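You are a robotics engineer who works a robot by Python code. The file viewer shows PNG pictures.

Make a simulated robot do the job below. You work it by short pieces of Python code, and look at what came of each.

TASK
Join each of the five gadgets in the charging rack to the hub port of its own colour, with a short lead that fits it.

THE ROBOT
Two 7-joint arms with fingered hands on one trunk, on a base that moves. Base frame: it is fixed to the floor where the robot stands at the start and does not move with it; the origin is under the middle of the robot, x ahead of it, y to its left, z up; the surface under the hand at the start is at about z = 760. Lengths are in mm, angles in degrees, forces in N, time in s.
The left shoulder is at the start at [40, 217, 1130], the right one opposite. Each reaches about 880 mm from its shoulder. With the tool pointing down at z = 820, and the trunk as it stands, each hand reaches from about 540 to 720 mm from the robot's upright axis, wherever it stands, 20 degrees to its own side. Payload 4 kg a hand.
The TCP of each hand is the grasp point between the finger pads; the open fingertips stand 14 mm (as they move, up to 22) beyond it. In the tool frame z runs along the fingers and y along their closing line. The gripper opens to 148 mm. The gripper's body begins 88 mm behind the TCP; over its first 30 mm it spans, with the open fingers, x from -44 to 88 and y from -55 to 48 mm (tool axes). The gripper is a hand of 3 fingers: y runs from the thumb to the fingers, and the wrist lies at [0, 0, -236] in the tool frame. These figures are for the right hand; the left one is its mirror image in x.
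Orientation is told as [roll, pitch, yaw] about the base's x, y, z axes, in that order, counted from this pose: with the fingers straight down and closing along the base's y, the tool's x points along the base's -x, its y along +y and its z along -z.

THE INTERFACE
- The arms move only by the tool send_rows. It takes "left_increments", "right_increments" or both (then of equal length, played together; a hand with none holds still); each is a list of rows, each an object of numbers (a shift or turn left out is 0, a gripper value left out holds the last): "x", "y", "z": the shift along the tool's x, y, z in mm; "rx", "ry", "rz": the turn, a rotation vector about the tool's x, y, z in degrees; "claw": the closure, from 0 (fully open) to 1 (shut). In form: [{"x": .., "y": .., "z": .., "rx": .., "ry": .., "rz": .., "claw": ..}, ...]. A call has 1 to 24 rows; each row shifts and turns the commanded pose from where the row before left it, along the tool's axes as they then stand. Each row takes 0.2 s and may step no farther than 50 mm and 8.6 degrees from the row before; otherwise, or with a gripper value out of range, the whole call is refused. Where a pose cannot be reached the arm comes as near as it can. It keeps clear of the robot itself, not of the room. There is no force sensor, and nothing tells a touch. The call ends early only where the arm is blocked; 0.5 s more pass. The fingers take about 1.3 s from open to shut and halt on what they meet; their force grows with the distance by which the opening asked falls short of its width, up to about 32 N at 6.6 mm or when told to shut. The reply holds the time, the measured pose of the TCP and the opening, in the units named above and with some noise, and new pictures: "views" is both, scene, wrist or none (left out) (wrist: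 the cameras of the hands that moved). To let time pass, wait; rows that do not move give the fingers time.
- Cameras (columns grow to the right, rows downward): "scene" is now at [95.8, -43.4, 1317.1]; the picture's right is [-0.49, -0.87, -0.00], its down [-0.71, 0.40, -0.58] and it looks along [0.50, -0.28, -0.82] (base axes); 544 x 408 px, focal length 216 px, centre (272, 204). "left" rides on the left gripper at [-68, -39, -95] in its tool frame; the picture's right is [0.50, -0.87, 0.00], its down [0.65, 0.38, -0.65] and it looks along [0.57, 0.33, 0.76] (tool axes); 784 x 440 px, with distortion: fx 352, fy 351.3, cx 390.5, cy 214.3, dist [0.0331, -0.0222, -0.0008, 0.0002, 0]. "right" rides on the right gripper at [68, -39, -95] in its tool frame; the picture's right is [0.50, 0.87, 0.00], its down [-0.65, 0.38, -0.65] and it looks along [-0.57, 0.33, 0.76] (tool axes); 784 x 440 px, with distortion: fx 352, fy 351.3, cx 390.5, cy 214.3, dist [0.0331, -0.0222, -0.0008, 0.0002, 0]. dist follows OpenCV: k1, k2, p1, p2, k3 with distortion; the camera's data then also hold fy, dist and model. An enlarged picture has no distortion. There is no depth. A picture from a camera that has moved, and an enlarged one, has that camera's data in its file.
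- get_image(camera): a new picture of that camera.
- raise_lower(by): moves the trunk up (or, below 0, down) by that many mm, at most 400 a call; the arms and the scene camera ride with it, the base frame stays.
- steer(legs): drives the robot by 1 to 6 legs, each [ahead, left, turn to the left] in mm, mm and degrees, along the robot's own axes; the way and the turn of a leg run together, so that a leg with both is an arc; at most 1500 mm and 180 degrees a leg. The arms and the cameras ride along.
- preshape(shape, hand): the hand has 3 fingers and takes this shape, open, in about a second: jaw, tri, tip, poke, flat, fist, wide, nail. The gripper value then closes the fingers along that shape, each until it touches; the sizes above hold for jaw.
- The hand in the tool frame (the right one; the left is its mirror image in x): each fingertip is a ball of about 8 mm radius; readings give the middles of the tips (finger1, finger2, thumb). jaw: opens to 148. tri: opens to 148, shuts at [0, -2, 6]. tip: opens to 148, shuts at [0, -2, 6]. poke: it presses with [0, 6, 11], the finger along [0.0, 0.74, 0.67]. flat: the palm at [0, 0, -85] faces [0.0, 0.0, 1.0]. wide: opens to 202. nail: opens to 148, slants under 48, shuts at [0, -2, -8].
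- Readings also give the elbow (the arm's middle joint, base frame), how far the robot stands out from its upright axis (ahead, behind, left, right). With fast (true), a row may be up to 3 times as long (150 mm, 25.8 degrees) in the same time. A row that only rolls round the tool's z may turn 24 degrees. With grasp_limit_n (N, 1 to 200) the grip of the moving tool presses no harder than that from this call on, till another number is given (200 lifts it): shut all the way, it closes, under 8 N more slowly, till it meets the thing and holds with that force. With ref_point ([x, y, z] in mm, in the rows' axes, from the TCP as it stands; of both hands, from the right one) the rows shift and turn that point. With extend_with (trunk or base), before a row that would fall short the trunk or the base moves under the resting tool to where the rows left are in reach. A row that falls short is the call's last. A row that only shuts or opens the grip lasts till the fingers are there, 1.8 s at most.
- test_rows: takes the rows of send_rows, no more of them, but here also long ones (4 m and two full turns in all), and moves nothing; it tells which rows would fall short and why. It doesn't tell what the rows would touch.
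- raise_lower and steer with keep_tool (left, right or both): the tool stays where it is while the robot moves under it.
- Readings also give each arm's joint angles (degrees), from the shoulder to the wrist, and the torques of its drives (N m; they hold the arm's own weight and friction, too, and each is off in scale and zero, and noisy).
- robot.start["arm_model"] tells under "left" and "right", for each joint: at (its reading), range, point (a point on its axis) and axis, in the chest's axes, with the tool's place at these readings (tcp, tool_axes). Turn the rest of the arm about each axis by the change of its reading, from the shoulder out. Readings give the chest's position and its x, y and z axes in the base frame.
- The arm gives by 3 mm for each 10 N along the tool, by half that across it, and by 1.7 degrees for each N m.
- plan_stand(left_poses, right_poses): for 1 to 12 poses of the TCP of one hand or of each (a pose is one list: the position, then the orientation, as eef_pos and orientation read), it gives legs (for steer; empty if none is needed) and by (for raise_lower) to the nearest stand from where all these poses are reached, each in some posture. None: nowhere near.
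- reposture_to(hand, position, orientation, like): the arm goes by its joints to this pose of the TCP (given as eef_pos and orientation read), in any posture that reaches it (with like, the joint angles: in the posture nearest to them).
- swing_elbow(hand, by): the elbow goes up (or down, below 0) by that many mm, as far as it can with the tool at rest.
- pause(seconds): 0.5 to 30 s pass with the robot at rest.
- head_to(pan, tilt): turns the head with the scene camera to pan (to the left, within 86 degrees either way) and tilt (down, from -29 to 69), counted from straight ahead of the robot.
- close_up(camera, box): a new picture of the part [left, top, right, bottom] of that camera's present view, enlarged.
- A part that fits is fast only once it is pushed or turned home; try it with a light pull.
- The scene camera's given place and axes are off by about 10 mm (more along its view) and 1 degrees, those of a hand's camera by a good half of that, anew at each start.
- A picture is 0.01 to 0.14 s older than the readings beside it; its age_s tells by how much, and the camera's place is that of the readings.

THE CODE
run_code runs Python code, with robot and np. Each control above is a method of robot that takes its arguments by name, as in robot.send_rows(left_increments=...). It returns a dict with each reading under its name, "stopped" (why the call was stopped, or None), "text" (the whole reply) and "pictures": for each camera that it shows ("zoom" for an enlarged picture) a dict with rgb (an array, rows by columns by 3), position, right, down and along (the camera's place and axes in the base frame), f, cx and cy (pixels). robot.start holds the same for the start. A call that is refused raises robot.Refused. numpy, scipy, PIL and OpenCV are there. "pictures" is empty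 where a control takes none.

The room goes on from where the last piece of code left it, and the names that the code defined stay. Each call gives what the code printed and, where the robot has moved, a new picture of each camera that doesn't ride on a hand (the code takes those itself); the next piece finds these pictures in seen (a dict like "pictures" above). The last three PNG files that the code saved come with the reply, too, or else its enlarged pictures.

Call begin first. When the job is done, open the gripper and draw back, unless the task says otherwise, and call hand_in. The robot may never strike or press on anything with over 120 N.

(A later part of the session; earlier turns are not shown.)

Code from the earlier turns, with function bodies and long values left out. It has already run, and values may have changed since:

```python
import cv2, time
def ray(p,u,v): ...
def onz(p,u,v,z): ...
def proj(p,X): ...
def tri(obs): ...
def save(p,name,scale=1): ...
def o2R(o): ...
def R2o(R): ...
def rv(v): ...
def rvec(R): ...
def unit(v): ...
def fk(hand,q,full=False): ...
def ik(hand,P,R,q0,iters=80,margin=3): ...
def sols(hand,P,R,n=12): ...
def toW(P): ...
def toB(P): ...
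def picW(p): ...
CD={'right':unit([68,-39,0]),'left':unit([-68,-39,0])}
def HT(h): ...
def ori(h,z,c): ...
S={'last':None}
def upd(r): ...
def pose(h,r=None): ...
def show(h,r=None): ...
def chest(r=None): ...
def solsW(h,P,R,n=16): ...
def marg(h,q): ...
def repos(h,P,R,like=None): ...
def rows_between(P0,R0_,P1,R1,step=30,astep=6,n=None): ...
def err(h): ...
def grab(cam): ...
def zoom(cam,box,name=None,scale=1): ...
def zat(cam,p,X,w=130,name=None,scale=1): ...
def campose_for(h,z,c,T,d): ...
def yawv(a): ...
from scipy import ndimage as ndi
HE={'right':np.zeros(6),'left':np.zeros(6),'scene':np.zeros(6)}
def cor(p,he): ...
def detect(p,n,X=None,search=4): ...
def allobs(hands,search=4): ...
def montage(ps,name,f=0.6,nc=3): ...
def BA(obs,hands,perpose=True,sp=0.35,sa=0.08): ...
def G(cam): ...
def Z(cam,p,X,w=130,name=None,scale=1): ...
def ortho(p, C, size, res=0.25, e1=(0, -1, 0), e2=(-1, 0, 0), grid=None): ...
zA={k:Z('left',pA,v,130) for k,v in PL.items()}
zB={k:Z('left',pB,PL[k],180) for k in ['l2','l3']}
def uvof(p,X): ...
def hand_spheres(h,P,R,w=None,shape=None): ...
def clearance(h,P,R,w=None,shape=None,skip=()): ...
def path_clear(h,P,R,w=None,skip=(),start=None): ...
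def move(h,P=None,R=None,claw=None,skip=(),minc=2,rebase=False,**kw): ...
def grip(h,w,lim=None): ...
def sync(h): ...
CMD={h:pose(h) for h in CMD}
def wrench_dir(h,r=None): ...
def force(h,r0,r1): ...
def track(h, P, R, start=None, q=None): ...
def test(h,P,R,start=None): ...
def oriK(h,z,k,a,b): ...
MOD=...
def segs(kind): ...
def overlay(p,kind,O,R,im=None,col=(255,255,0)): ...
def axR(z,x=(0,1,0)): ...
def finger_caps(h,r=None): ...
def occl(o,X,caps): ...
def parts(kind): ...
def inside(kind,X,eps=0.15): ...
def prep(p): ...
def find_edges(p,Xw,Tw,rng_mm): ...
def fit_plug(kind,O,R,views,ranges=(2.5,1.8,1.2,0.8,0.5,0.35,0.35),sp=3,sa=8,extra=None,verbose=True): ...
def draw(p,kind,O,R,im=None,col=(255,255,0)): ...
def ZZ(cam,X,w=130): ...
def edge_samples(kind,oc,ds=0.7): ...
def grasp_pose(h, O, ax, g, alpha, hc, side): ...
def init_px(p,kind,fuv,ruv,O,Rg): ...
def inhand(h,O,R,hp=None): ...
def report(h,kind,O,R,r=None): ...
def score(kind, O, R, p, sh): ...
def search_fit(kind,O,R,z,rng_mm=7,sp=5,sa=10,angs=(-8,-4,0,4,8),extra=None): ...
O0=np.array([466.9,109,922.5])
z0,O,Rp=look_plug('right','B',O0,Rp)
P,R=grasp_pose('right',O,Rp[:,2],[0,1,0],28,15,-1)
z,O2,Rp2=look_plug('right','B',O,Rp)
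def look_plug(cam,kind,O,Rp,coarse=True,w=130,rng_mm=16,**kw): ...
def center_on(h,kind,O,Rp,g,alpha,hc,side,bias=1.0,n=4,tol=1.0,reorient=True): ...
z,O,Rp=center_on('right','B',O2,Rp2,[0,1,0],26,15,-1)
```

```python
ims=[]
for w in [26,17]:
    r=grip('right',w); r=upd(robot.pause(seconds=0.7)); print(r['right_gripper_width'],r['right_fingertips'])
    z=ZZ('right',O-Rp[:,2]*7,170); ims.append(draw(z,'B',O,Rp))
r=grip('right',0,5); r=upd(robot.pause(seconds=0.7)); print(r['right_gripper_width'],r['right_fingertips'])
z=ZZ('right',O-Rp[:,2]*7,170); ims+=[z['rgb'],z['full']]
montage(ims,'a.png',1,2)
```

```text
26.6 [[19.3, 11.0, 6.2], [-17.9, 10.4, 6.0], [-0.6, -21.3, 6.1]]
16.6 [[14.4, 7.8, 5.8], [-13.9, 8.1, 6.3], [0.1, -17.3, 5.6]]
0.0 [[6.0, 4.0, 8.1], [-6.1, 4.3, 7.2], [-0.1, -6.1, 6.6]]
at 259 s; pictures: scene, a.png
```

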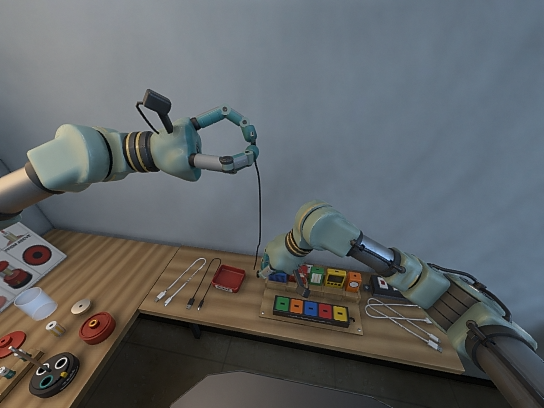

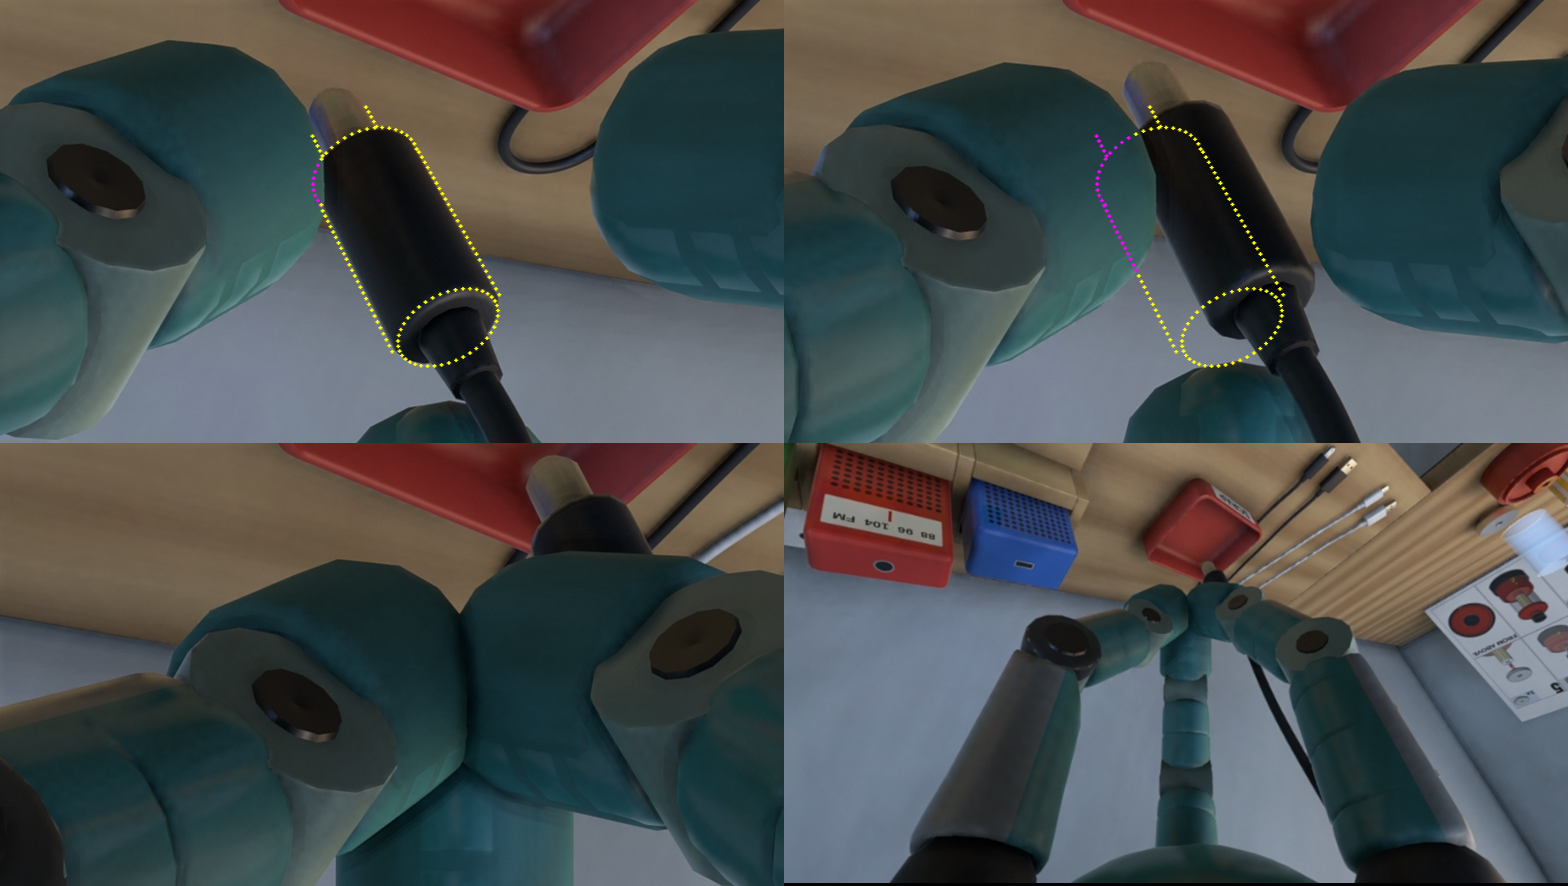

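```python
r=grip('right',60)
r=move('right',CMD['right'][0]+[0,-60,0],step=10)
def ramp(h,w0,w1,dw=1.0,lim=None,extra_rows=0):
    n=int(np.ceil(abs(w1-w0)/dw)); ws=np.linspace(w0,w1,n+1)[1:]
    rows=[{'claw':float(np.clip(1-w/148,0,1))} for w in ws]
    kw={} if lim is None else {'grasp_limit_n':lim}
    for i in range(0,len(rows),24): r=upd(robot.send_rows(**{h+'_increments':rows[i:i+24]},**kw))
    return r
r=grip('right',36); t0=r['time_s']
for w0,w1 in [(36,28),(28,20),(20,12)]:
    r=ramp('right',w0,w1,1.0); print(w1,r['right_gripper_width'],r['right_fingertips'],r['time_s']-t0); t0=r['time_s']
r=grip('right',36); t0=r['time_s']
r=grip('right',0,1); print(r['right_gripper_width'],r['right_fingertips'],r['time_s']-t0)
for i in range(3):
    r=upd(robot.pause(seconds=0.5)); print(r['right_gripper_width'],r['right_fingertips'],r['time_s']-t0)
r=grip('right',45,5)
z,O,Rp=look_plug('right','B',O,Rp)
montage([draw(z,'B',O,Rp),z['full']],'a.png',1,2)
```

```text
28 28.9 [[16.8, 9.6, 4.5], [-18.4, 10.5, 4.9], [0.1, -21.1, 5.4]] 2.1999999999999886
20 18.8 [[16.6, 8.8, 5.7], [-16.1, 9.1, 6.1], [-0.3, -18.2, 5.9]] 1.8999999999999773
12 11.8 [[12.7, 7.9, 6.5], [-12.9, 7.6, 5.7], [0.4, -14.3, 6.2]] 1.8000000000000114
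0.0 [[7.2, 4.8, 8.0], [-7.4, 5.3, 7.4], [-0.4, -6.7, 6.1]] 1.8000000000000114
0.0 [[7.2, 4.8, 8.0], [-7.4, 5.3, 7.4], [-0.4, -6.7, 6.1]] 2.3000000000000114
0.0 [[7.2, 4.8, 8.0], [-7.4, 5.3, 7.4], [-0.4, -6.7, 6.1]] 2.8000000000000114
0.0 [[7.2, 4.8, 8.0], [-7.4, 5.3, 7.4], [-0.4, -6.7, 6.1]] 3.3000000000000114
fit [(16, 49)] O [462.79 111.19 931.  ] axis [ 0.36  0.21 -0.91] x [-0.2   0.97  0.14]
fit [(14, 50)] O [462.67 110.85 931.63] axis [ 0.39  0.25 -0.89] x [-0.21  0.96  0.18]
at 277 s; pictures: scene, a.png
```

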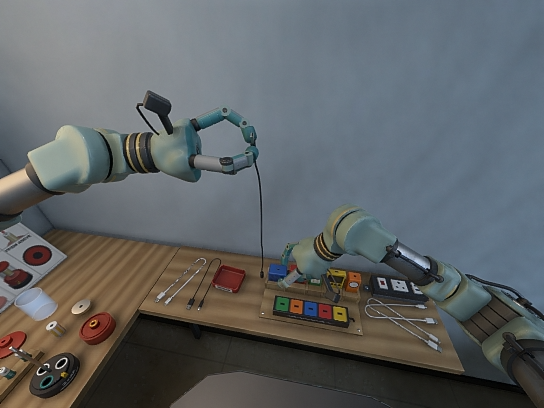

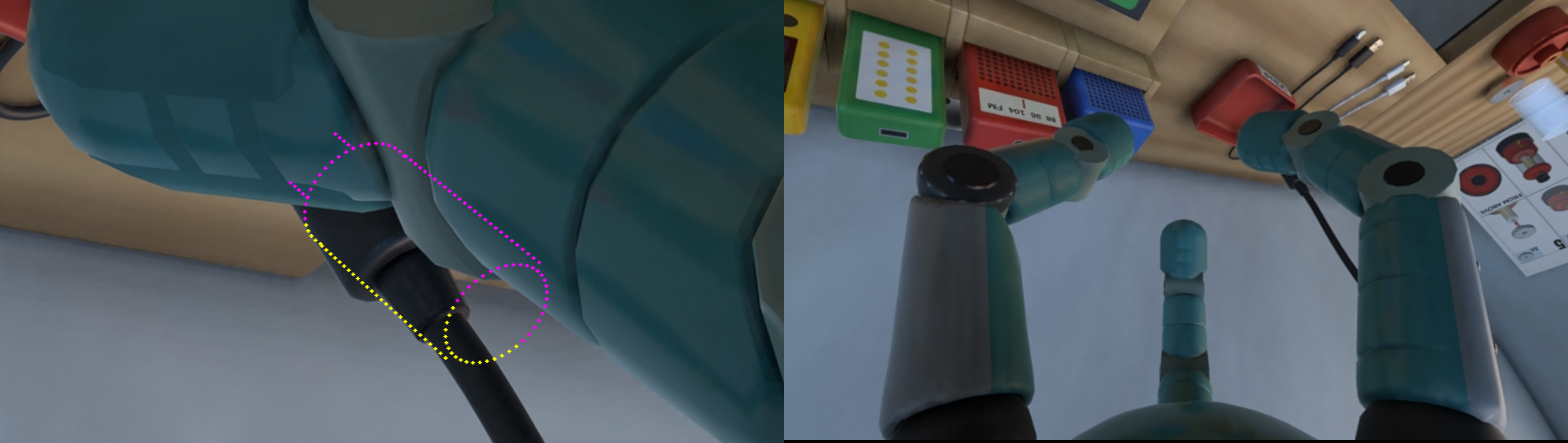

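```python
def draw_balls(p,h,im=None,r=None):
    im=p['rgb'].copy() if im is None else im; r=r or S['last']; P,R=pose(h,r)
    for t in r[h+'_fingertips']:
        c=P+R@np.array(t); v=unit(c-p['position']); a=unit(np.cross(v,[0.3,0.2,1])); b=np.cross(v,a); th=np.linspace(0,2*np.pi,60)
        uv=proj(p,c+8*(np.cos(th)[:,None]*a+np.sin(th)[:,None]*b)); cv2.polylines(im,[(uv*16).astype(np.int32)],True,(255,80,80),1,cv2.LINE_AA,4)
    return im
O=np.array([469,103,925.]); Rp=axR([0.17,0.04,-1])
P,R=grasp_pose('right',O,Rp[:,2],[0,1,0],25,13,-1)
r=move('right',P,R,claw=1-50/148,step=6); robot.pause(seconds=1.5)
z,O,Rp=look_plug('right','B',O,Rp)
z,O,Rp=center_on('right','B',O,Rp,[0,1,0],25,13,-1,bias=0.5,reorient=False)
r=ramp('right',50,30,2); upd(robot.pause(seconds=1))
z,O,Rp=look_plug('right','B',O,Rp,coarse=False,w=200); report('right','B',O,Rp)
sc=picW(robot.get_image(camera='scene')['pictures']['scene']); zs=zat('scene',sc,O+[0,0,15],90)
montage([draw_balls(z,'right',draw(z,'B',O,Rp)),zs],'a.png',1.2,1)
```

```text
fit [(87, 131)] O [459.64 105.96 923.89] axis [ 0.15  0.11 -0.98] x [-0.01  0.99  0.11]
fit [(105, 133)] O [461.21 107.88 922.03] axis [ 0.12  0.06 -0.99] x [-0.03  1.    0.06]
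off [-7.6  4.2 -2. ]
fit [(98, 135)] O [464.86 108.   919.24] axis [ 0.03 -0.07 -1.  ] x [-0.01  1.   -0.07]
fit [(99, 135)] O [464.61 107.73 919.53] axis [ 0.03 -0.07 -1.  ] x [-0.01  1.   -0.07]
off [ 3.8  2.5 -3.7]
fit [(94, 137)] O [467.87 109.97 918.9 ] axis [ 0.03 -0.08 -1.  ] x [-0.01  1.   -0.08]
off [3.4 2.1 0.5]
fit [(85, 137)] O [472.31 112.3  919.74] axis [ 0.03 -0.07 -1.  ] x [ 0.    1.   -0.07]
off [4.7 2.5 0.8]
fit [(99, 135)] O [476.11 113.01 924.58] axis [ 0.12  0.02 -0.99] x [-0.19  0.98 -0.  ]
tips in plug frame [[20.5, -29.3, -14.9], [10.2, 26.4, -18.0], [-29.2, -8.6, 5.2]] mean [ 0.5 -3.8 -9.2] | tilt 26.2 o [-0.7 -4.5 14.3] ax [ 0.27 -0.35  0.9 ] x [-0.28  0.86  0.42]
fit [(105, 133)] O [479.76 114.37 922.42] axis [ 0.06 -0.07 -1.  ] x [-0.17  0.98 -0.08]
tips in plug frame [[12.0, -26.1, -14.0], [3.5, 12.7, -19.0], [-21.1, -9.7, 1.1]] mean [ -1.9  -7.7 -10.6] | tilt 32.0 o [-3.5 -6.2 17.5] ax [ 0.36 -0.39  0.85] x [-0.27  0.83  0.49]
at 293 s; pictures: scene, a.png
```

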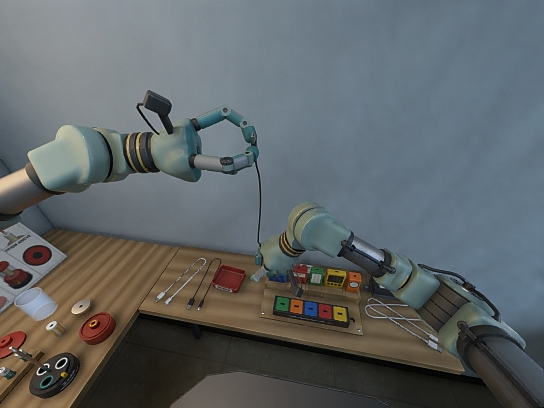

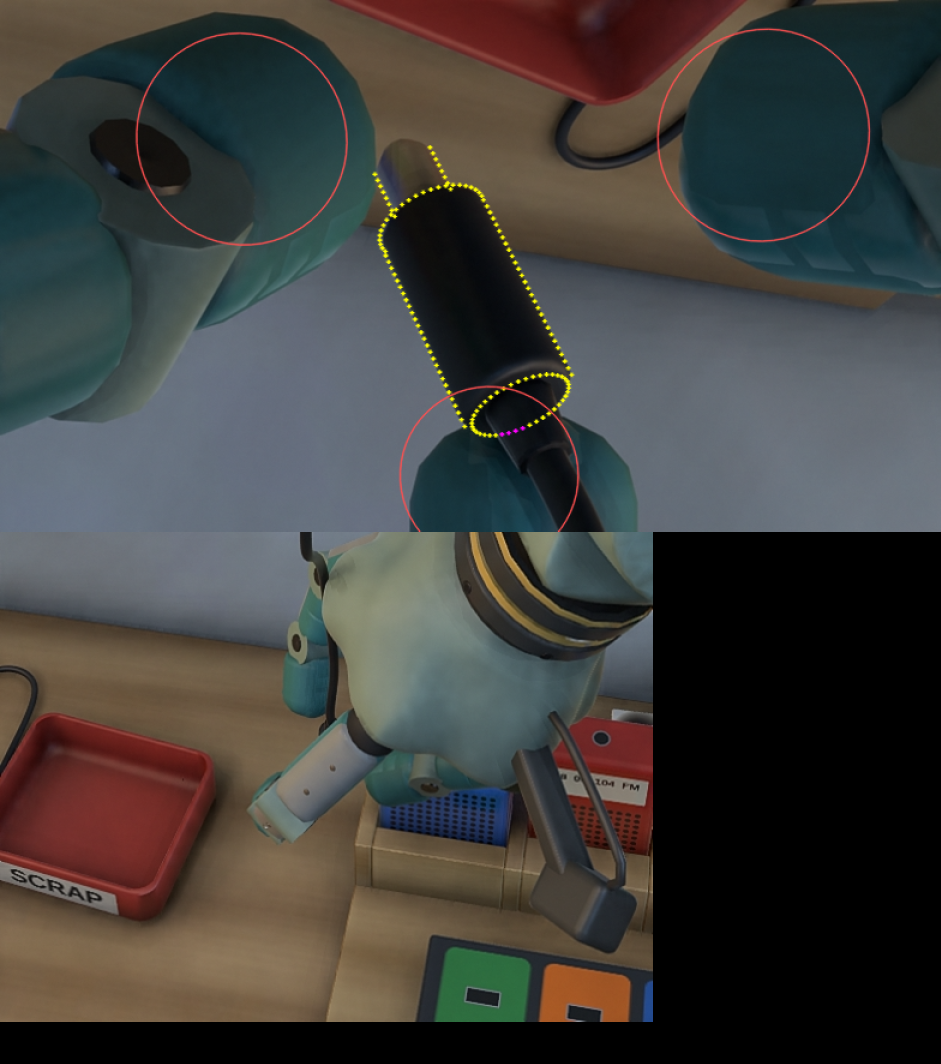

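```python
r=grip('right',70)
r=move('right',[440,-20,960],step=10)
FC={'right':[],'left':[]}
def collect_fingers(h):
    for sh,ws in [('jaw',[148,110,75,45,12]),('nail',[40,20,4])]:
        if S['last'][h+'_shape']!=sh: upd(robot.preshape(shape=sh,hand=h))
        for w in ws:
            grip(h,w,200); r=upd(robot.pause(seconds=1.0)); p=grab(h)
            FC[h].append((p,r))
    upd(robot.preshape(shape='jaw',hand=h))
collect_fingers('right')
montage([p for p,r in FC['right']],'a.png',1,2)
```

```text
at 320 s; pictures: scene, a.png
```

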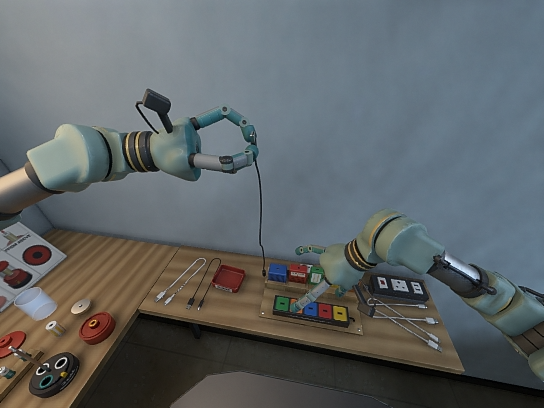

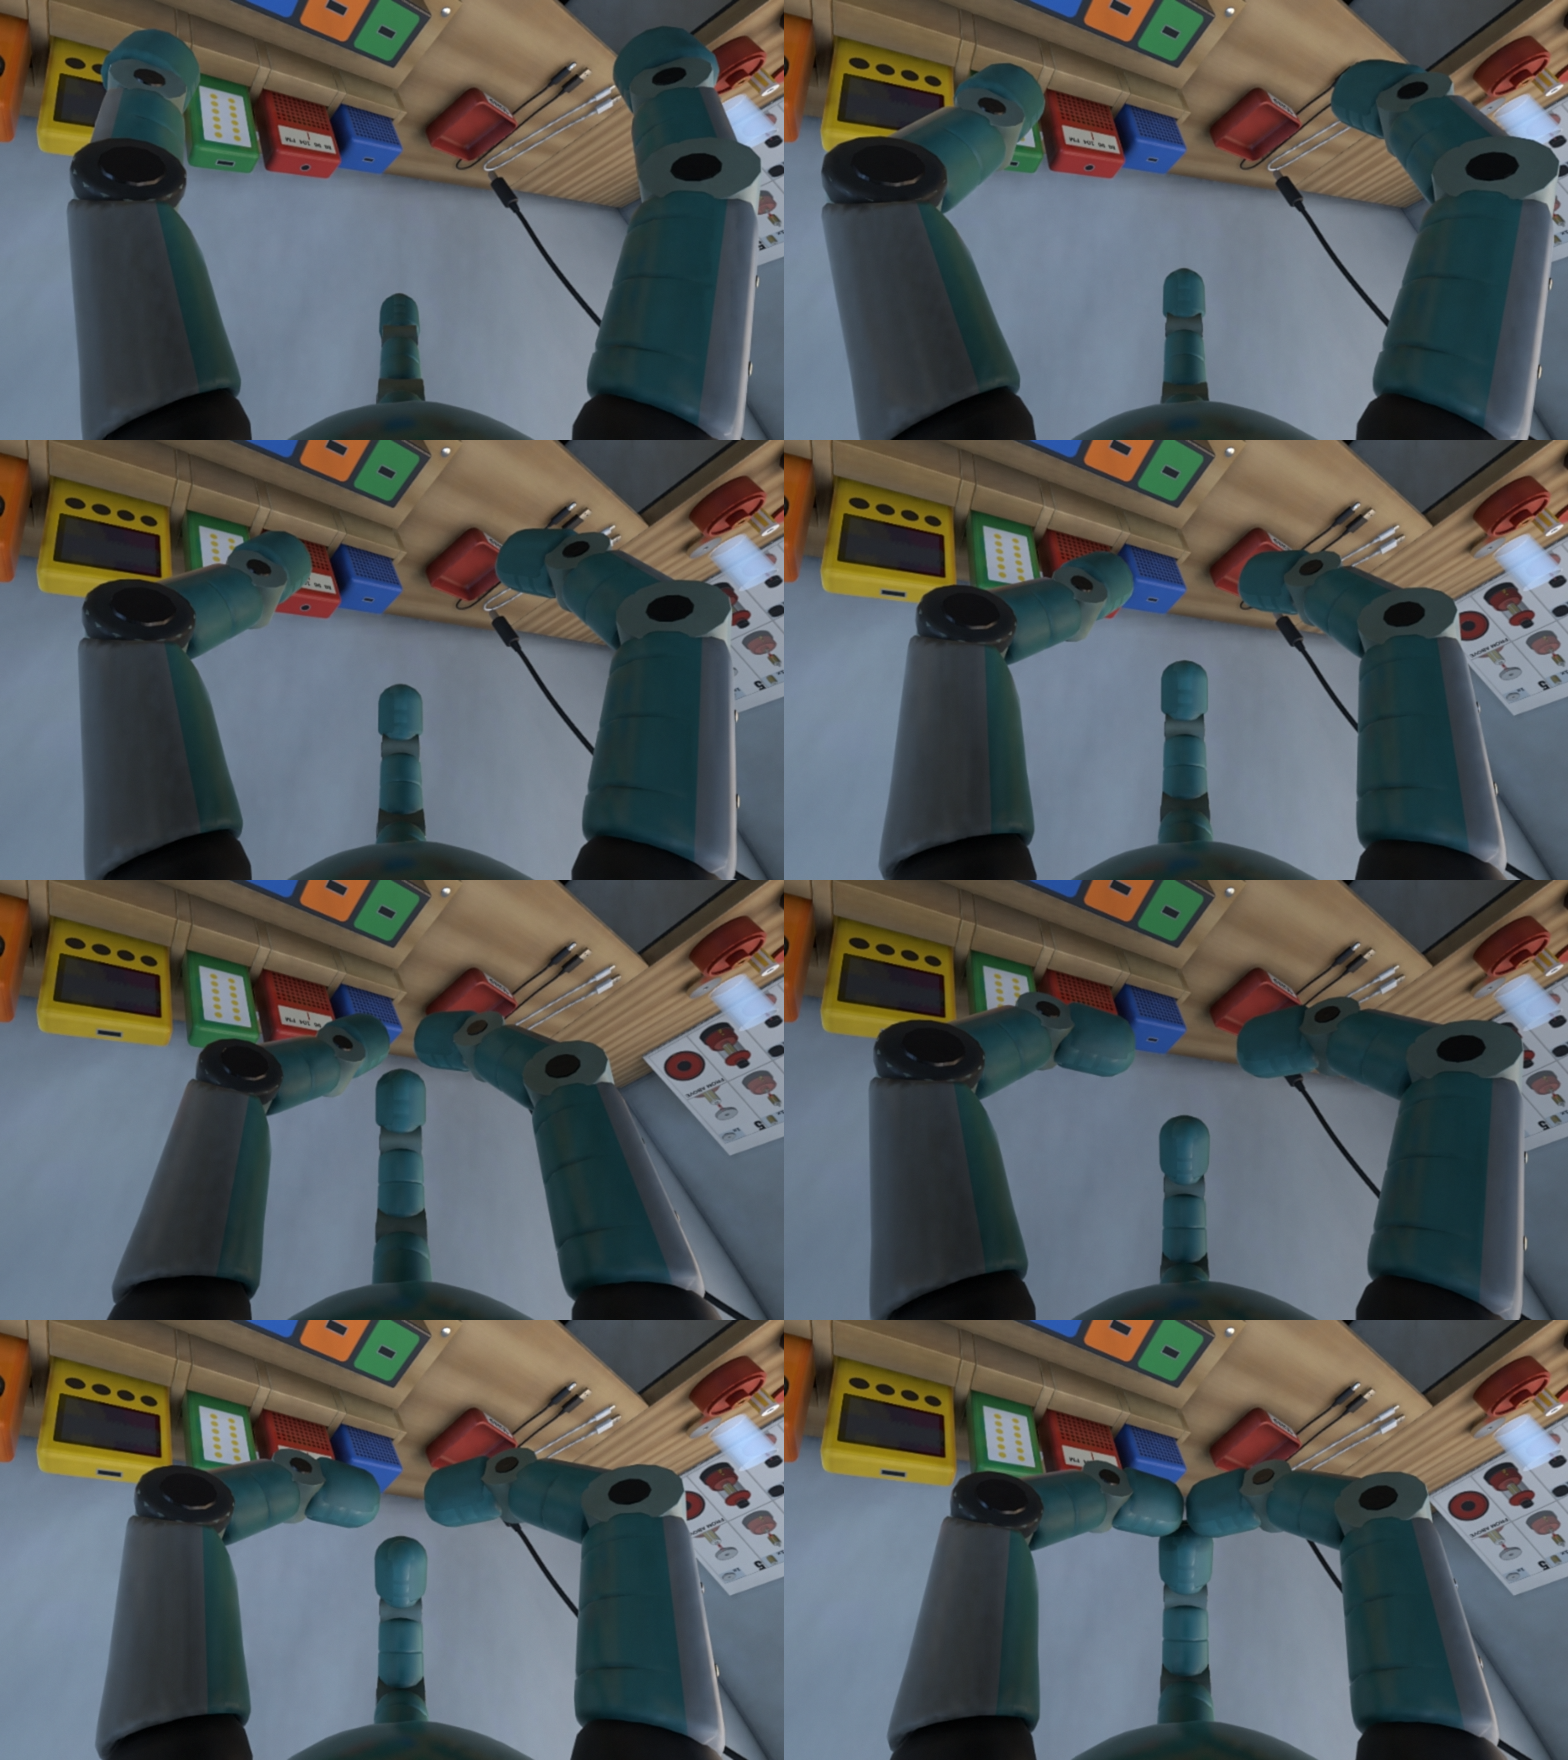

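```python
def camrel(h,p,r):
    P,R=pose(h,r); M=np.stack([p['right'],p['down'],p['along']],1)
    return R.T@(p['position']-P), R.T@M
M0=camrel('right',*FC['right'][0])[1]
for p,r in FC['right']:
    t,M=camrel('right',p,r); print(t.round(2),rvec(M0.T@M).round(2),r['right_eef_pos'],p['position'].round(1))
for d in [[0,0,0],[10,0,0],[0,10,0],[0,0,10],[-10,-10,-10]]:
    r=move('right',CMD['right'][0]+d); r=upd(robot.pause(seconds=0.6))
    for h in ['right','left']:
        p=grab(h); t,M=camrel(h,p,r); print(h,t.round(2),rvec(M0.T@M).round(2),pose(h)[0].round(1),p['position'].round(1),end=' | ')
    print()
r=upd(robot.send_rows(right_increments=[{'x':0.0}],views='wrist')); p=picW(r['pictures']['right']); print(camrel('right',p,r)[0])
```

```text
[ 67.89 -40.06 -94.17] [ 0. -0. -0.] [416.6, -296.9, 960.3] [ 362.8  -99.1 1013.1]
[ 67.89 -40.06 -94.17] [-0.  0.  0.] [416.6, -296.9, 960.3] [ 362.8  -99.1 1013.1]
[ 67.89 -40.06 -94.17] [-0.  0.  0.] [416.6, -296.9, 960.3] [ 362.8  -99.1 1013.1]
[ 67.89 -40.06 -94.17] [-0.  0.  0.] [416.6, -296.9, 960.3] [ 362.8  -99.1 1013.1]
[ 67.89 -40.06 -94.17] [-0.  0.  0.] [416.6, -296.9, 960.3] [ 362.8  -99.1 1013.1]
[ 67.89 -40.06 -94.17] [-0.  0.  0.] [416.6, -296.9, 960.3] [ 362.8  -99.1 1013.1]
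[ 67.89 -40.06 -94.17] [-0.  0.  0.] [416.6, -296.9, 960.3] [ 362.8  -99.1 1013.1]
[ 67.89 -40.06 -94.17] [-0.  0.  0.] [416.6, -296.9, 960.3] [ 362.8  -99.1 1013.1]
right [ 67.89 -40.06 -94.17] [-0.  0.  0.] [440.7 -20.3 960.3] [ 362.8  -99.1 1013.1] | left [-66.46 -39.36 -93.47] [  0.1   78.36 -90.77] [ 438.8  109.7 1291.5] [ 372.8  187.7 1356.9] | 
right [ 65.31 -38.2  -94.99] [ 0.09 -0.12  0.06] [448.6 -20.2 958.8] [ 373.1  -97.9 1013.6] | left [-66.29 -39.41 -93.68] [  0.1   78.25 -90.81] [ 438.8  109.7 1291.5] [ 372.8  187.8 1356.9] | 
right [ 68.96 -37.48 -96.49] [ 0.05 -0.12 -0.03] [450.9 -10.6 958.3] [ 371.5  -88.3 1014.1] | left [-66.46 -39.36 -93.57] [  0.1   78.35 -90.77] [ 438.8  109.8 1291.5] [ 372.7  187.8 1356.9] | 
right [ 68.42 -38.94 -94.27] [ 0.11 -0.16  0.11] [450.7 -11.1 968. ] [ 372.2  -89.2 1021.3] | left [-66.46 -39.37 -93.47] [  0.1   78.36 -90.77] [ 438.8  109.8 1291.5] [ 372.8  187.8 1356.9] | 
right [ 67.99 -38.84 -95.97] [ 0.11 -0.2  -0.04] [439.5 -21.1 959.1] [ 361.2  -99.8 1014. ] | left [-68.38 -40.15 -94.59] [  0.35  78.36 -90.77] [ 440.1  109.  1289.7] [ 372.7  187.5 1357. ] | 
[ 68.13 -38.81 -95.86]
at 326 s; pictures: scene
```

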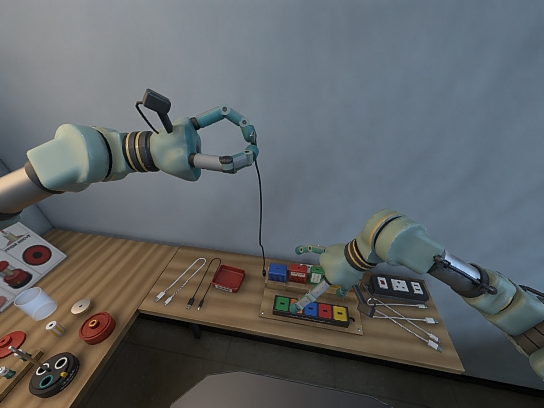

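```python
def nominal(h):
    c=unit([0.866025*(1 if h=='right' else -1),-0.5,0]); z=np.array([0,0,1.]); a=np.radians(40.84)
    al=np.cos(a)*z-np.sin(a)*c; dn=-np.cos(a)*c-np.sin(a)*z; rt=np.cross(dn,al)
    return c*78.3-95*z, np.stack([rt,dn,al],1)
for h in CD: CD[h]=unit([0.866025*(1 if h=='right' else -1),-0.5,0])
def cam_tcp(h,p):   # p: uncorrected picture in W
    t,Mn=nominal(h); M=np.stack([p['right'],p['down'],p['along']],1); U,_,Vt=np.linalg.svd(M); R=U@Vt@Mn.T
    return p['position']-R@t,R
print(nominal('right'),camrel('right',p,r))
def toolcam(h,he):
    t,M=nominal(h); q=dict(position=t,right=M[:,0],down=M[:,1],along=M[:,2],f=352.,fy=351.3,cx=390.5,cy=214.3,dist=np.array([0.0331,-0.0222,-0.0008,0.0002,0])); return cor(q,he)
picks=[[(149,76),(134,161),(669,76),(698,166),(399,293)],[(991,105),(885,161),(1412,90),(1493,165),(1184,268)],[(259,567),(144,602),(576,549),(670,607),(400,684)],[(1081,583),(970,606),(1311,567),(1403,614),(1184,660)],
[(343,1042),(243,1057),(476,1026),(563,1066),(400,1069)],[(1047,1011),(935,1045),(1326,1014),(1461,1048),(1184,1115)],[(301,1464),(189,1487),(507,1464),(629,1491),(400,1536)],[(1107,1477),(1000,1492),(1265,1477),(1378,1497),None]]
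def refine_disc(im,uv,rad):
    g=im.astype(float).max(2); u,v=uv
    for it in range(3):
        yy,xx=np.mgrid[0:g.shape[0],0:g.shape[1]]; m=((xx-u)/(rad*1.35))**2+((yy-v)/(rad*0.95))**2<1
        lo,hi=np.percentile(g[m],15),np.percentile(g[m],85); k=m&(g<(lo+hi)/2); lab,n=ndi.label(k); j=lab[int(v),int(u)]
        if j==0: return np.array(uv,float)
        k=ndi.binary_fill_holes(lab==j); u,v=xx[k].mean(),yy[k].mean()
    return np.array([u,v])
tc=toolcam('right',HE['right'])
for i,pk in enumerate(picks):
    off=np.array([784*(i%2),440*(i//2)]); p,r=FC['right'][i]; out=[]
    for j,az in [(0,270),(1,270),(2,30),(3,30)]:
        uv=np.array(pk[j])-off
        if j!=1: uv=refine_disc(p['rgb'],uv,15 if j in(0,2) else 24)
        e=yawv(az); n=yawv(az+90 if az==270 else az-90); o,d=ray(tc,*uv); X=o+d*((9-o@n)/(d@n)); out.append((X@e,X[2]))
    tips=r['right_fingertips']; tt=np.array([np.hypot(*tips[2][:2]),tips[2][2]]); t1=np.array([np.hypot(*tips[0][:2]),tips[0][2]])
    out=np.array(out); far=''
    if pk[4]: 
        o,d=ray(tc,*(np.array(pk[4])-off)); v=np.array(tips[1])-o; far=(np.cross(d,v)@tc['right']).round(1),(v-d*(v@d))@tc['right']
    print(out.round(1).tolist(),'L3',np.linalg.norm(out[0]-tt).round(1),np.linalg.norm(out[2]-t1).round(1),'L2',np.linalg.norm(out[0]-out[1]).round(1),np.linalg.norm(out[2]-out[3]).round(1),far)
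```

```text
(array([ 67.81, -39.15, -95.  ]), array([[ 0.5 , -0.66, -0.57],
       [ 0.87,  0.38,  0.33],
       [ 0.  , -0.65,  0.76]])) (array([ 68.13, -38.81, -95.86]), array([[ 0.5 , -0.66, -0.57],
       [ 0.87,  0.38,  0.33],
       [ 0.  , -0.65,  0.76]]))
[[78.7, -16.5], [67.1, -46.2], [79.1, -16.9], [67.6, -48.3]] L3 22.1 22.5 L2 31.9 33.4 (np.float64(-6.6), np.float64(-0.013859035382671232))
[[64.5, -17.1], [71.0, -49.4], [70.9, -15.2], [69.0, -49.1]] L3 23.8 23.2 L2 33.0 33.9 (np.float64(-7.2), np.float64(-0.892930906284124))
[[51.5, -16.1], [65.7, -45.5], [58.9, -13.1], [64.3, -46.2]] L3 22.8 23.4 L2 32.7 33.6 (np.float64(-6.8), np.float64(0.6655776535427887))
[[40.5, -15.0], [59.3, -42.0], [46.2, -11.1], [56.9, -42.7]] L3 23.3 24.3 L2 32.9 33.4 (np.float64(-6.7), np.float64(0.09245117733663814))
[[26.5, -13.9], [48.5, -38.2], [31.4, -9.5], [46.3, -39.7]] L3 23.3 24.0 L2 32.8 33.6 (np.float64(-8.0), np.float64(-0.4224459942359684))
[[50.1, -15.8], [64.4, -45.6], [48.8, -17.6], [65.1, -46.8]] L3 22.6 23.4 L2 33.0 33.5 (np.float64(-9.3), np.float64(0.523563552467936))
[[39.4, -15.1], [58.7, -41.9], [39.4, -14.9], [58.5, -43.0]] L3 22.2 22.1 L2 33.0 34.0 (np.float64(-8.6), np.float64(0.032071566242579654))
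[[31.9, -15.2], [53.8, -40.1], [31.1, -14.5], [52.5, -40.9]] L3 22.9 23.5 L2 33.2 34.0
at 326 s; pictures: none, as the robot has not moved
```

```python
HP={}
def G(cam):
    p=grab(cam)
    if cam!='scene': HP[cam]=(cam_tcp(cam,p),S['last'][cam+'_eef_pos'])
    q=cor(p,HE[cam]); q['raw']={k:v for k,v in p.items() if k!='rgb'}; return q
_pose=pose
def pose(h,r=None):
    r=r or S['last']
    if h in HP and HP[h][1]==r[h+'_eef_pos']: return HP[h][0]
    return _pose(h,r)
def wait(t=0.5): return upd(robot.pause(seconds=t))
r=grip('right',60)
O=np.array([469,103,925.]); Rp=axR([0.12,0.04,-1])
P,R=grasp_pose('right',O,Rp[:,2],[0,1,0],29,13.5,-1)
G('right'); r=move('right',P+[0,-30,0],R,rebase=True,step=15); wait(1)
z,O,Rp=look_plug('right','B',O,Rp)
z0=draw(z,'B',O,Rp)
z,O,Rp=center_on('right','B',O,Rp,[0,1,0],29,13.5,-1,bias=0.5,tol=0.8)
montage([z0,draw_balls(z,'right',draw(z,'B',O,Rp)),z['full']],'a.png',1,2)
```

```text
fit [(103, 138)] O [467.5  103.47 921.48] axis [ 0.11 -0.04 -0.99] x [-0.05  1.   -0.04]
fit [(111, 137)] O [467.92 104.11 920.76] axis [ 0.07 -0.11 -0.99] x [-0.05  0.99 -0.11]
off [-2.1 32.2 -5.3]
fit [(101, 133)] O [467.68 104.99 920.55] axis [ 0.07 -0.07 -0.99] x [-0.    1.   -0.07]
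fit [(100, 133)] O [465.39 102.55 923.64] axis [ 0.09 -0.04 -0.99] x [ 0.11  0.99 -0.04]
off [-2.6 -2.1  2.7]
fit [(102, 133)] O [461.56  99.81 924.23] axis [ 0.1  -0.02 -0.99] x [-0.04  1.   -0.03]
off [-4.6 -2.9  2.3]
fit [(36, 131)] O [457.53  97.95 927.62] axis [ 0.12 -0.01 -0.99] x [-0.03  1.   -0.01]
off [-5.1 -4.   2.5]
fit [(101, 133)] O [458.2   98.27 927.81] axis [ 0.1  -0.01 -0.99] x [-0.09  1.   -0.02]
tips in plug frame [[20.0, -32.0, -21.7], [13.5, 32.8, -20.9], [-34.4, -4.9, 1.2]] mean [ -0.3  -1.4 -13.8] | tilt 23.6 o [ 1.3 -5.1 18.9] ax [ 0.18 -0.36  0.92] x [-0.37  0.84  0.4 ]
at 340 s; pictures: scene, a.png
```

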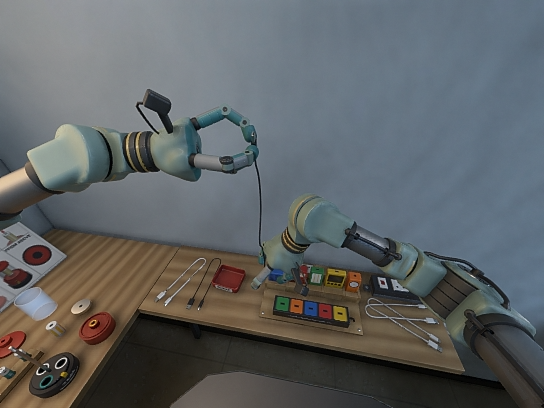

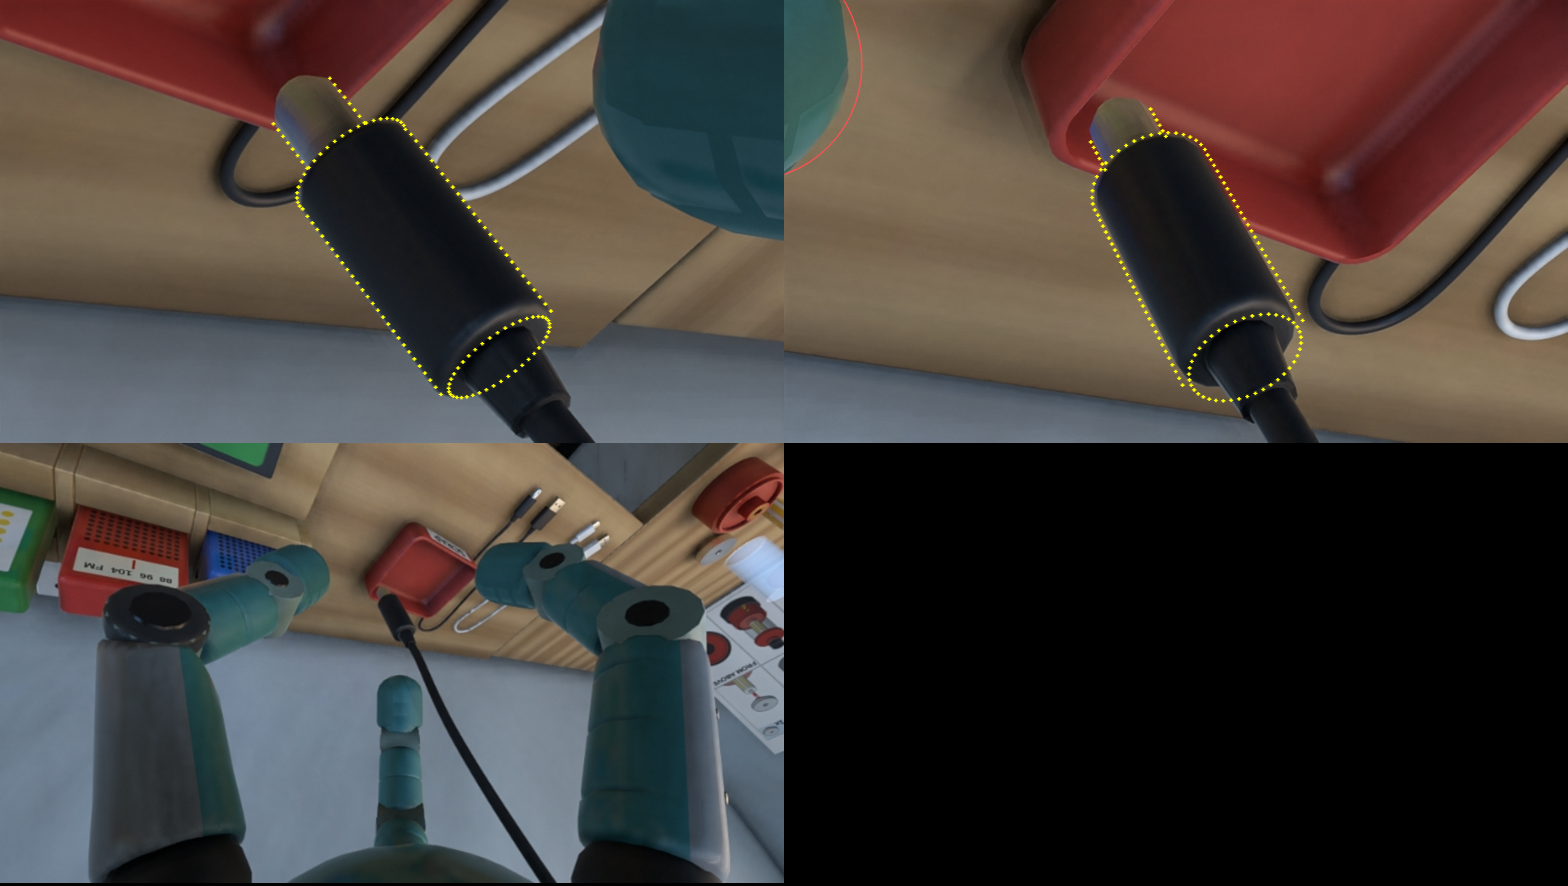

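```python
from scipy.spatial import ConvexHull
DIM={'B':dict(D=9.85,L=20.1,f=0.8,d=5.5,l=9.5,r0=5.9,r1=4.6,lr=6.0),
     'A':dict(W=15.0,T=7.6,L=20.8,f=0.9,w=12.0,t=4.5,l=11.8,r0=5.0,r1=4.2,lr=8.0),
     'C':dict(W=11.0,T=6.0,L=19.0,f=0.9,w=8.3,t=2.5,l=6.7,r0=5.6,r1=4.6,lr=7.0)}
_a=np.linspace(0,2*np.pi,32,endpoint=False); _circ=np.stack([np.cos(_a),np.sin(_a)],1)
def lathe(prof): return np.vstack([np.c_[_circ*r,np.full(32,z)] for r,z in prof])
_dirs=np.array([[np.cos(e)*np.cos(a),np.cos(e)*np.sin(a),np.sin(e)] for e in np.radians([0,30,60]) for a in np.radians([0,30,60,90])]+[[0,0,1.]])
def rbox(hw,cz,f):
    return np.vstack([(np.array(hw)-f+_dirs*f)*[sx,sy,sz]+[0,0,cz] for sx in(-1,1) for sy in(-1,1) for sz in(-1,1)])
def clouds(kind,d=None):
    d=d or DIM[kind]; L=d['L']; f=d['f']
    rel=lathe([(d['r0']/2,-L),(d['r1']/2,-L-d['lr'])])
    if kind=='B':
        r=d['D']/2; q=d['d']/2
        return [lathe([(r,0),(r,-L+f),(r-0.3*f,-L+0.3*f),(r-f,-L)]),lathe([(q,0),(q,d['l']-2),(q-0.35,d['l']-0.8),(q-1.2,d['l'])]),rel]
    body=rbox([d['W']/2,d['T']/2,L/2],-L/2,f)
    if kind=='A': sh=np.array([[sx*d['w']/2,sy*d['t']/2,z] for sx in(-1,1) for sy in(-1,1) for z in(0,d['l'])])
    else:
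        rr=d['t']*0.45; sh=np.array([[sx*(d['w']/2-rr+rr*np.cos(a)),sy*(d['t']/2-rr+rr*np.sin(a)),z] for sx in(-1,1) for sy in(-1,1) for a in np.radians([0,30,60,90]) for z in(0,d['l'])])
    return [body,sh,rel]
def pin(p,X):
    X=X-p['position']; z=X@p['along']
    if p.get('dist') is not None: return proj(p,X+p['position'])
    return np.stack([p['cx']+p['f']*(X@p['right'])/z,p['cy']+p.get('fy',p['f'])*(X@p['down'])/z],1)
def outline(kind,O,R,p,ds=0.6,cl=None):
    # samples on the visible outline: (part, i, j, t), 3-D points in the plug frame, picture normals
    cl=cl or clouds(kind); uvs=[pin(p,c@R.T+O) for c in cl]; hs=[ConvexHull(u) for u in uvs]
    ppm=p['f']/((O-p['position'])@p['along']); oc=R.T@(p['position']-O); rec=[];Pm=[];Nn=[]
    for k,(c,u,hl) in enumerate(zip(cl,uvs,hs)):
        v=hl.vertices; v2=np.roll(v,-1); seg=u[v2]-u[v]; ln=np.linalg.norm(seg,axis=1); cum=np.r_[0,np.cumsum(ln)]
        s_=np.arange(0.3*ds*ppm,cum[-1],ds*ppm); j=np.searchsorted(cum,s_,'right')-1; t=(s_-cum[j])/ln[j]
        uv=u[v[j]]+seg[j]*t[:,None]; X=c[v[j]]*(1-t[:,None])+c[v2[j]]*t[:,None]; n=np.stack([seg[j,1],-seg[j,0]],1)/ln[j,None]; keep=np.ones(len(j),bool)
        for m,h2 in enumerate(hs):
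            if m==k: continue
            ins=(uv@h2.equations[:,:2].T+h2.equations[:,2]).max(1)<0.25*ppm
            if k==0 and m==1 and oc[2]<0: continue     # body edge against the shell
            if k==1 and m==0 and oc[2]>0: continue
            keep&=~ins
        rec+=[(k,a,b,tt) for a,b,tt in zip(v[j][keep],v2[j][keep],t[keep])]; Pm.append(X[keep]); Nn.append(n[keep])
    Pm=np.vstack(Pm); Nn=np.vstack(Nn); rec=np.array(rec); Xw=Pm@R.T+O; uv=pin(p,Xw); H,Wd=p['rgb'].shape[:2]
    ok=(uv[:,0]>3)&(uv[:,0]<Wd-3)&(uv[:,1]>3)&(uv[:,1]<H-3)
    if p.get('caps') is not None: ok&=~occl(p['position'],Xw,p['caps'])
    return rec[ok],Pm[ok],Nn[ok],uv[ok],ppm
def prep2(p):
    if 'lg2' not in p: p['lg2']=cv2.GaussianBlur((p['rgb'].astype(np.float32)+12)**0.7*5.2,(0,0),1.2)
    return p['lg2']
def edges2(p,uv,n,ppm,rg):
    N=max(3,int(rg*ppm)); s_=np.arange(-N-2,N+3); lg=prep2(p); t=np.stack([-n[:,1],n[:,0]],1); acc=0
    for o in (-0.25,0,0.25):
        q=(uv[:,None]+n[:,None]*s_[None,:,None]+t[:,None]*o*ppm).astype(np.float32)
        acc=acc+cv2.remap(lg,q[...,0],q[...,1],cv2.INTER_LINEAR,borderMode=cv2.BORDER_REPLICATE)/3
    g=np.linalg.norm(acc[:,4:]-acc[:,:-4],axis=2); s_=s_[2:-2]
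    sc_=np.minimum(g,40+0.2*g)*np.exp(-0.5*(s_/(1.2*N))**2); sc_[:,1:-1]*=(g[:,1:-1]>=g[:,2:])&(g[:,1:-1]>=g[:,:-2]); sc_[:,[0,-1]]=0
    k=np.clip(sc_.argmax(1),1,len(s_)-2); i=np.arange(len(k)); a,b,c=g[i,k-1],g[i,k],g[i,k+1]
    off=s_[k]+np.clip(0.5*(a-c)/(a-2*b+c-1e-6),-.5,.5); w=np.clip((b-8)/25,0,1)*(sc_[i,k]>0)
    return uv+n*off[:,None],w,off/ppm
def fit2(kind,O,R,views,ranges=(2,1.5,1.2,1,0.8,0.6,0.5,0.5),sp=6,sa=12,extra=None,free=(),shift=0.0,verbose=True,prior=None):
    O=np.array(O,float); O0,Ri=prior or (O.copy(),R.copy()); d=dict(DIM[kind]); d0=dict(d); nv=len(views); sh=np.zeros((nv,2)); nf=len(free)
    def pv(i,s_): 
        if not shift: return views[i]
        q=dict(views[i]); q['position']=q['position']+q['right']*s_[0]+q['down']*s_[1]; return q
    for p in views: prep2(p)
    for rg in ranges:
        data=[]; cl=clouds(kind,d)
        for i in range(nv):
            p=pv(i,sh[i]); rec,Pm,n,uv,ppm=outline(kind,O,R,p,cl=cl)
            if len(Pm)<3: continue
            e,w,off=edges2(p,uv,n,ppm,rg); sg=max(0.1,rg*0.35); data.append((i,rec,Pm,e,n,ppm,w,off))
        def f(x,wt):
            Rn=R@rv(x[3:6]); On=O+x[:3]; res=[]; s2=sh+x[6+nf:].reshape(-1,2) if shift else sh
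            if nf: 
                dd=dict(d); dd.update({k:d[k]+x[6+j] for j,k in enumerate(free)}); c2=clouds(kind,dd); al=np.vstack(c2); st=np.r_[0,np.cumsum([len(c) for c in c2])]
            for (i,rec,Pm,e,n,ppm,w,off),ww in zip(data,wt):
                if nf: b=st[rec[:,0].astype(int)]; Pm=al[b+rec[:,1].astype(int)]*(1-rec[:,3:])+al[b+rec[:,2].astype(int)]*rec[:,3:]
                res.append(((pin(pv(i,s2[i]),Pm@Rn.T+On)-e)*n).sum(1)/ppm*ww)
            k=len(res)
            res+=[(On-O0)/sp,rvec(Ri.T@Rn)/sa]
            if nf: res.append(np.array([dd[q]-d0[q] for q in free])/0.5)
            if shift: res.append(s2.ravel()/shift)
            if extra: res.append(extra(On,Rn))
            return res,k
        x=np.zeros(6+nf+(2*nv if shift else 0)); one=[np.ones(len(t[2])) for t in data]
        for it in range(3):
            r_,k=f(x,one); wt=[np.sqrt(t[6]/(1+(q/sg)**2))/0.25 for t,q in zip(data,r_[:k])]
            f0=np.concatenate(f(x,wt)[0]); J=np.stack([(np.concatenate(f(x+np.eye(len(x))[j]*1e-3,wt)[0])-f0)/1e-3 for j in range(len(x))],1)
            x=x-np.linalg.lstsq(J,f0,rcond=None)[0]
        r_,k=f(x,one); O=O+x[:3]; R=R@rv(x[3:6])
        for j,q in enumerate(free): d[q]+=x[6+j]
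        if shift: sh=sh+x[6+nf:].reshape(-1,2)
    good=[(round(float((t[6]*(np.abs(q)<0.15)).sum())),len(q)) for t,q in zip(data,r_[:k])]
    FIT.update(good=good,sh=sh,d=d,q=sum(g[0] for g in good)/max(1,sum(g[1] for g in good)),sd=np.sqrt(np.diag(np.linalg.pinv(J.T@J)))[:6])
    if verbose: print('fit',good,'O',O.round(2),'axis',R[:,2].round(3),'x',R[:,0].round(3),*([{q:round(d[q],2) for q in free}] if nf else []),*([sh.round(2).tolist()] if shift else []))
    return O,R
FIT={}
def draw(p,kind,O,R,im=None,col=(255,255,0),d=None,sh=None):
    im=p['rgb'].copy() if im is None else im
    if sh is not None: p=dict(p); p['position']=p['position']+p['right']*sh[0]+p['down']*sh[1]
    for uv in outline(kind,O,R,p,0.8,clouds(kind,d))[3]: cv2.circle(im,tuple((uv*16).astype(int)),18,col,-1,cv2.LINE_AA,4)
    return im
ims=[]
t0=time.time()
for k,y,x in [('l2',302,429),('l3',145.5,439.3)]:
    o,Rr=fit2('B',[x,y,767],axR([-1,0,0]),[zA[k],zB[k]],shift=0.4)
    o,Rr=fit2('B',o,Rr,[zA[k],zB[k]],ranges=(0.8,0.6,0.5,0.5),free=('D','L','d','l','r0','r1','lr','f'),shift=0.4)
    ims.append(draw(zB[k],'B',o,Rr,d=FIT['d'],sh=FIT['sh'][1]))
for j,(k,y,x) in enumerate([('l2',336.4,429.3),('l3',179.6,439.6)]):
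    o,Rr=fit2('A',[x,y,766],axR([-1,0,0]),[zA[k],zB[k]],shift=0.4)
    o,Rr=fit2('A',o,Rr,[zA[k],zB[k]],ranges=(0.8,0.6,0.5,0.5),free=('W','T','L','w','t','l','r0','r1','lr','f'),shift=0.4)
    ims[j]=draw(zB[k],'A',o,Rr,im=ims[j],d=FIT['d'],sh=FIT['sh'][1])
print(time.time()-t0)
montage(ims,'a.png',1.3,1)
```

```text
fit [(120, 154), (89, 123)] O [428.66 302.2  766.78] axis [-1.    0.01  0.01] x [0.01 0.99 0.1 ] [[0.09, 0.03], [-0.09, -0.1]]
fit [(128, 152), (97, 123)] O [428.6  302.17 766.96] axis [-1.    0.01  0.01] x [0.01 1.   0.06] {'D': np.float64(9.92), 'L': np.float64(19.96), 'd': np.float64(5.48), 'l': np.float64(9.17), 'r0': np.float64(5.89), 'r1': np.float64(4.4), 'lr': np.float64(6.13), 'f': np.float64(0.67)} [[0.06, -0.0], [-0.06, 0.0]]
fit [(83, 157), (79, 130)] O [439.27 145.07 766.4 ] axis [-1.    0.01  0.01] x [0.01 1.   0.05] [[-0.15, 0.18], [0.15, -0.23]]
fit [(90, 157), (83, 126)] O [439.04 145.32 766.83] axis [-1.    0.01  0.01] x [0.01 0.99 0.16] {'D': np.float64(9.74), 'L': np.float64(19.99), 'd': np.float64(5.39), 'l': np.float64(9.29), 'r0': np.float64(5.6), 'r1': np.float64(4.27), 'lr': np.float64(6.12), 'f': np.float64(0.54)} [[-0.14, -0.01], [0.14, -0.05]]
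fit [(129, 204), (100, 177)] O [429.87 336.57 764.66] axis [-1.    0.01  0.01] x [0.01 1.   0.04] [[0.15, 0.63], [-0.15, -0.55]]
fit [(147, 202), (95, 175)] O [429.9  336.39 765.35] axis [-1.    0.    0.02] x [0.   0.99 0.1 ] {'W': np.float64(14.49), 'T': np.float64(7.57), 'L': np.float64(21.03), 'w': np.float64(11.86), 't': np.float64(4.96), 'l': np.float64(12.14), 'r0': np.float64(4.51), 'r1': np.float64(3.83), 'lr': np.float64(7.57), 'f': np.float64(0.92)} [[-0.15, 0.1], [0.15, -0.05]]
fit [(124, 213), (106, 165)] O [440.11 179.09 764.52] axis [-1.    0.01 -0.  ] x [0.01 1.   0.  ] [[-0.04, 0.55], [0.04, -0.61]]
fit [(145, 209), (114, 166)] O [440.15 179.15 764.93] axis [-1.   -0.01 -0.02] x [-0.01  1.    0.01] {'W': np.float64(15.0), 'T': np.float64(7.26), 'L': np.float64(21.05), 'w': np.float64(11.49), 't': np.float64(5.13), 'l': np.float64(12.23), 'r0': np.float64(5.24), 'r1': np.float64(4.34), 'lr': np.float64(7.4), 'f': np.float64(1.08)} [[-0.12, -0.0], [0.12, -0.02]]
0.8396682739257812
at 340 s; pictures: a.png
```

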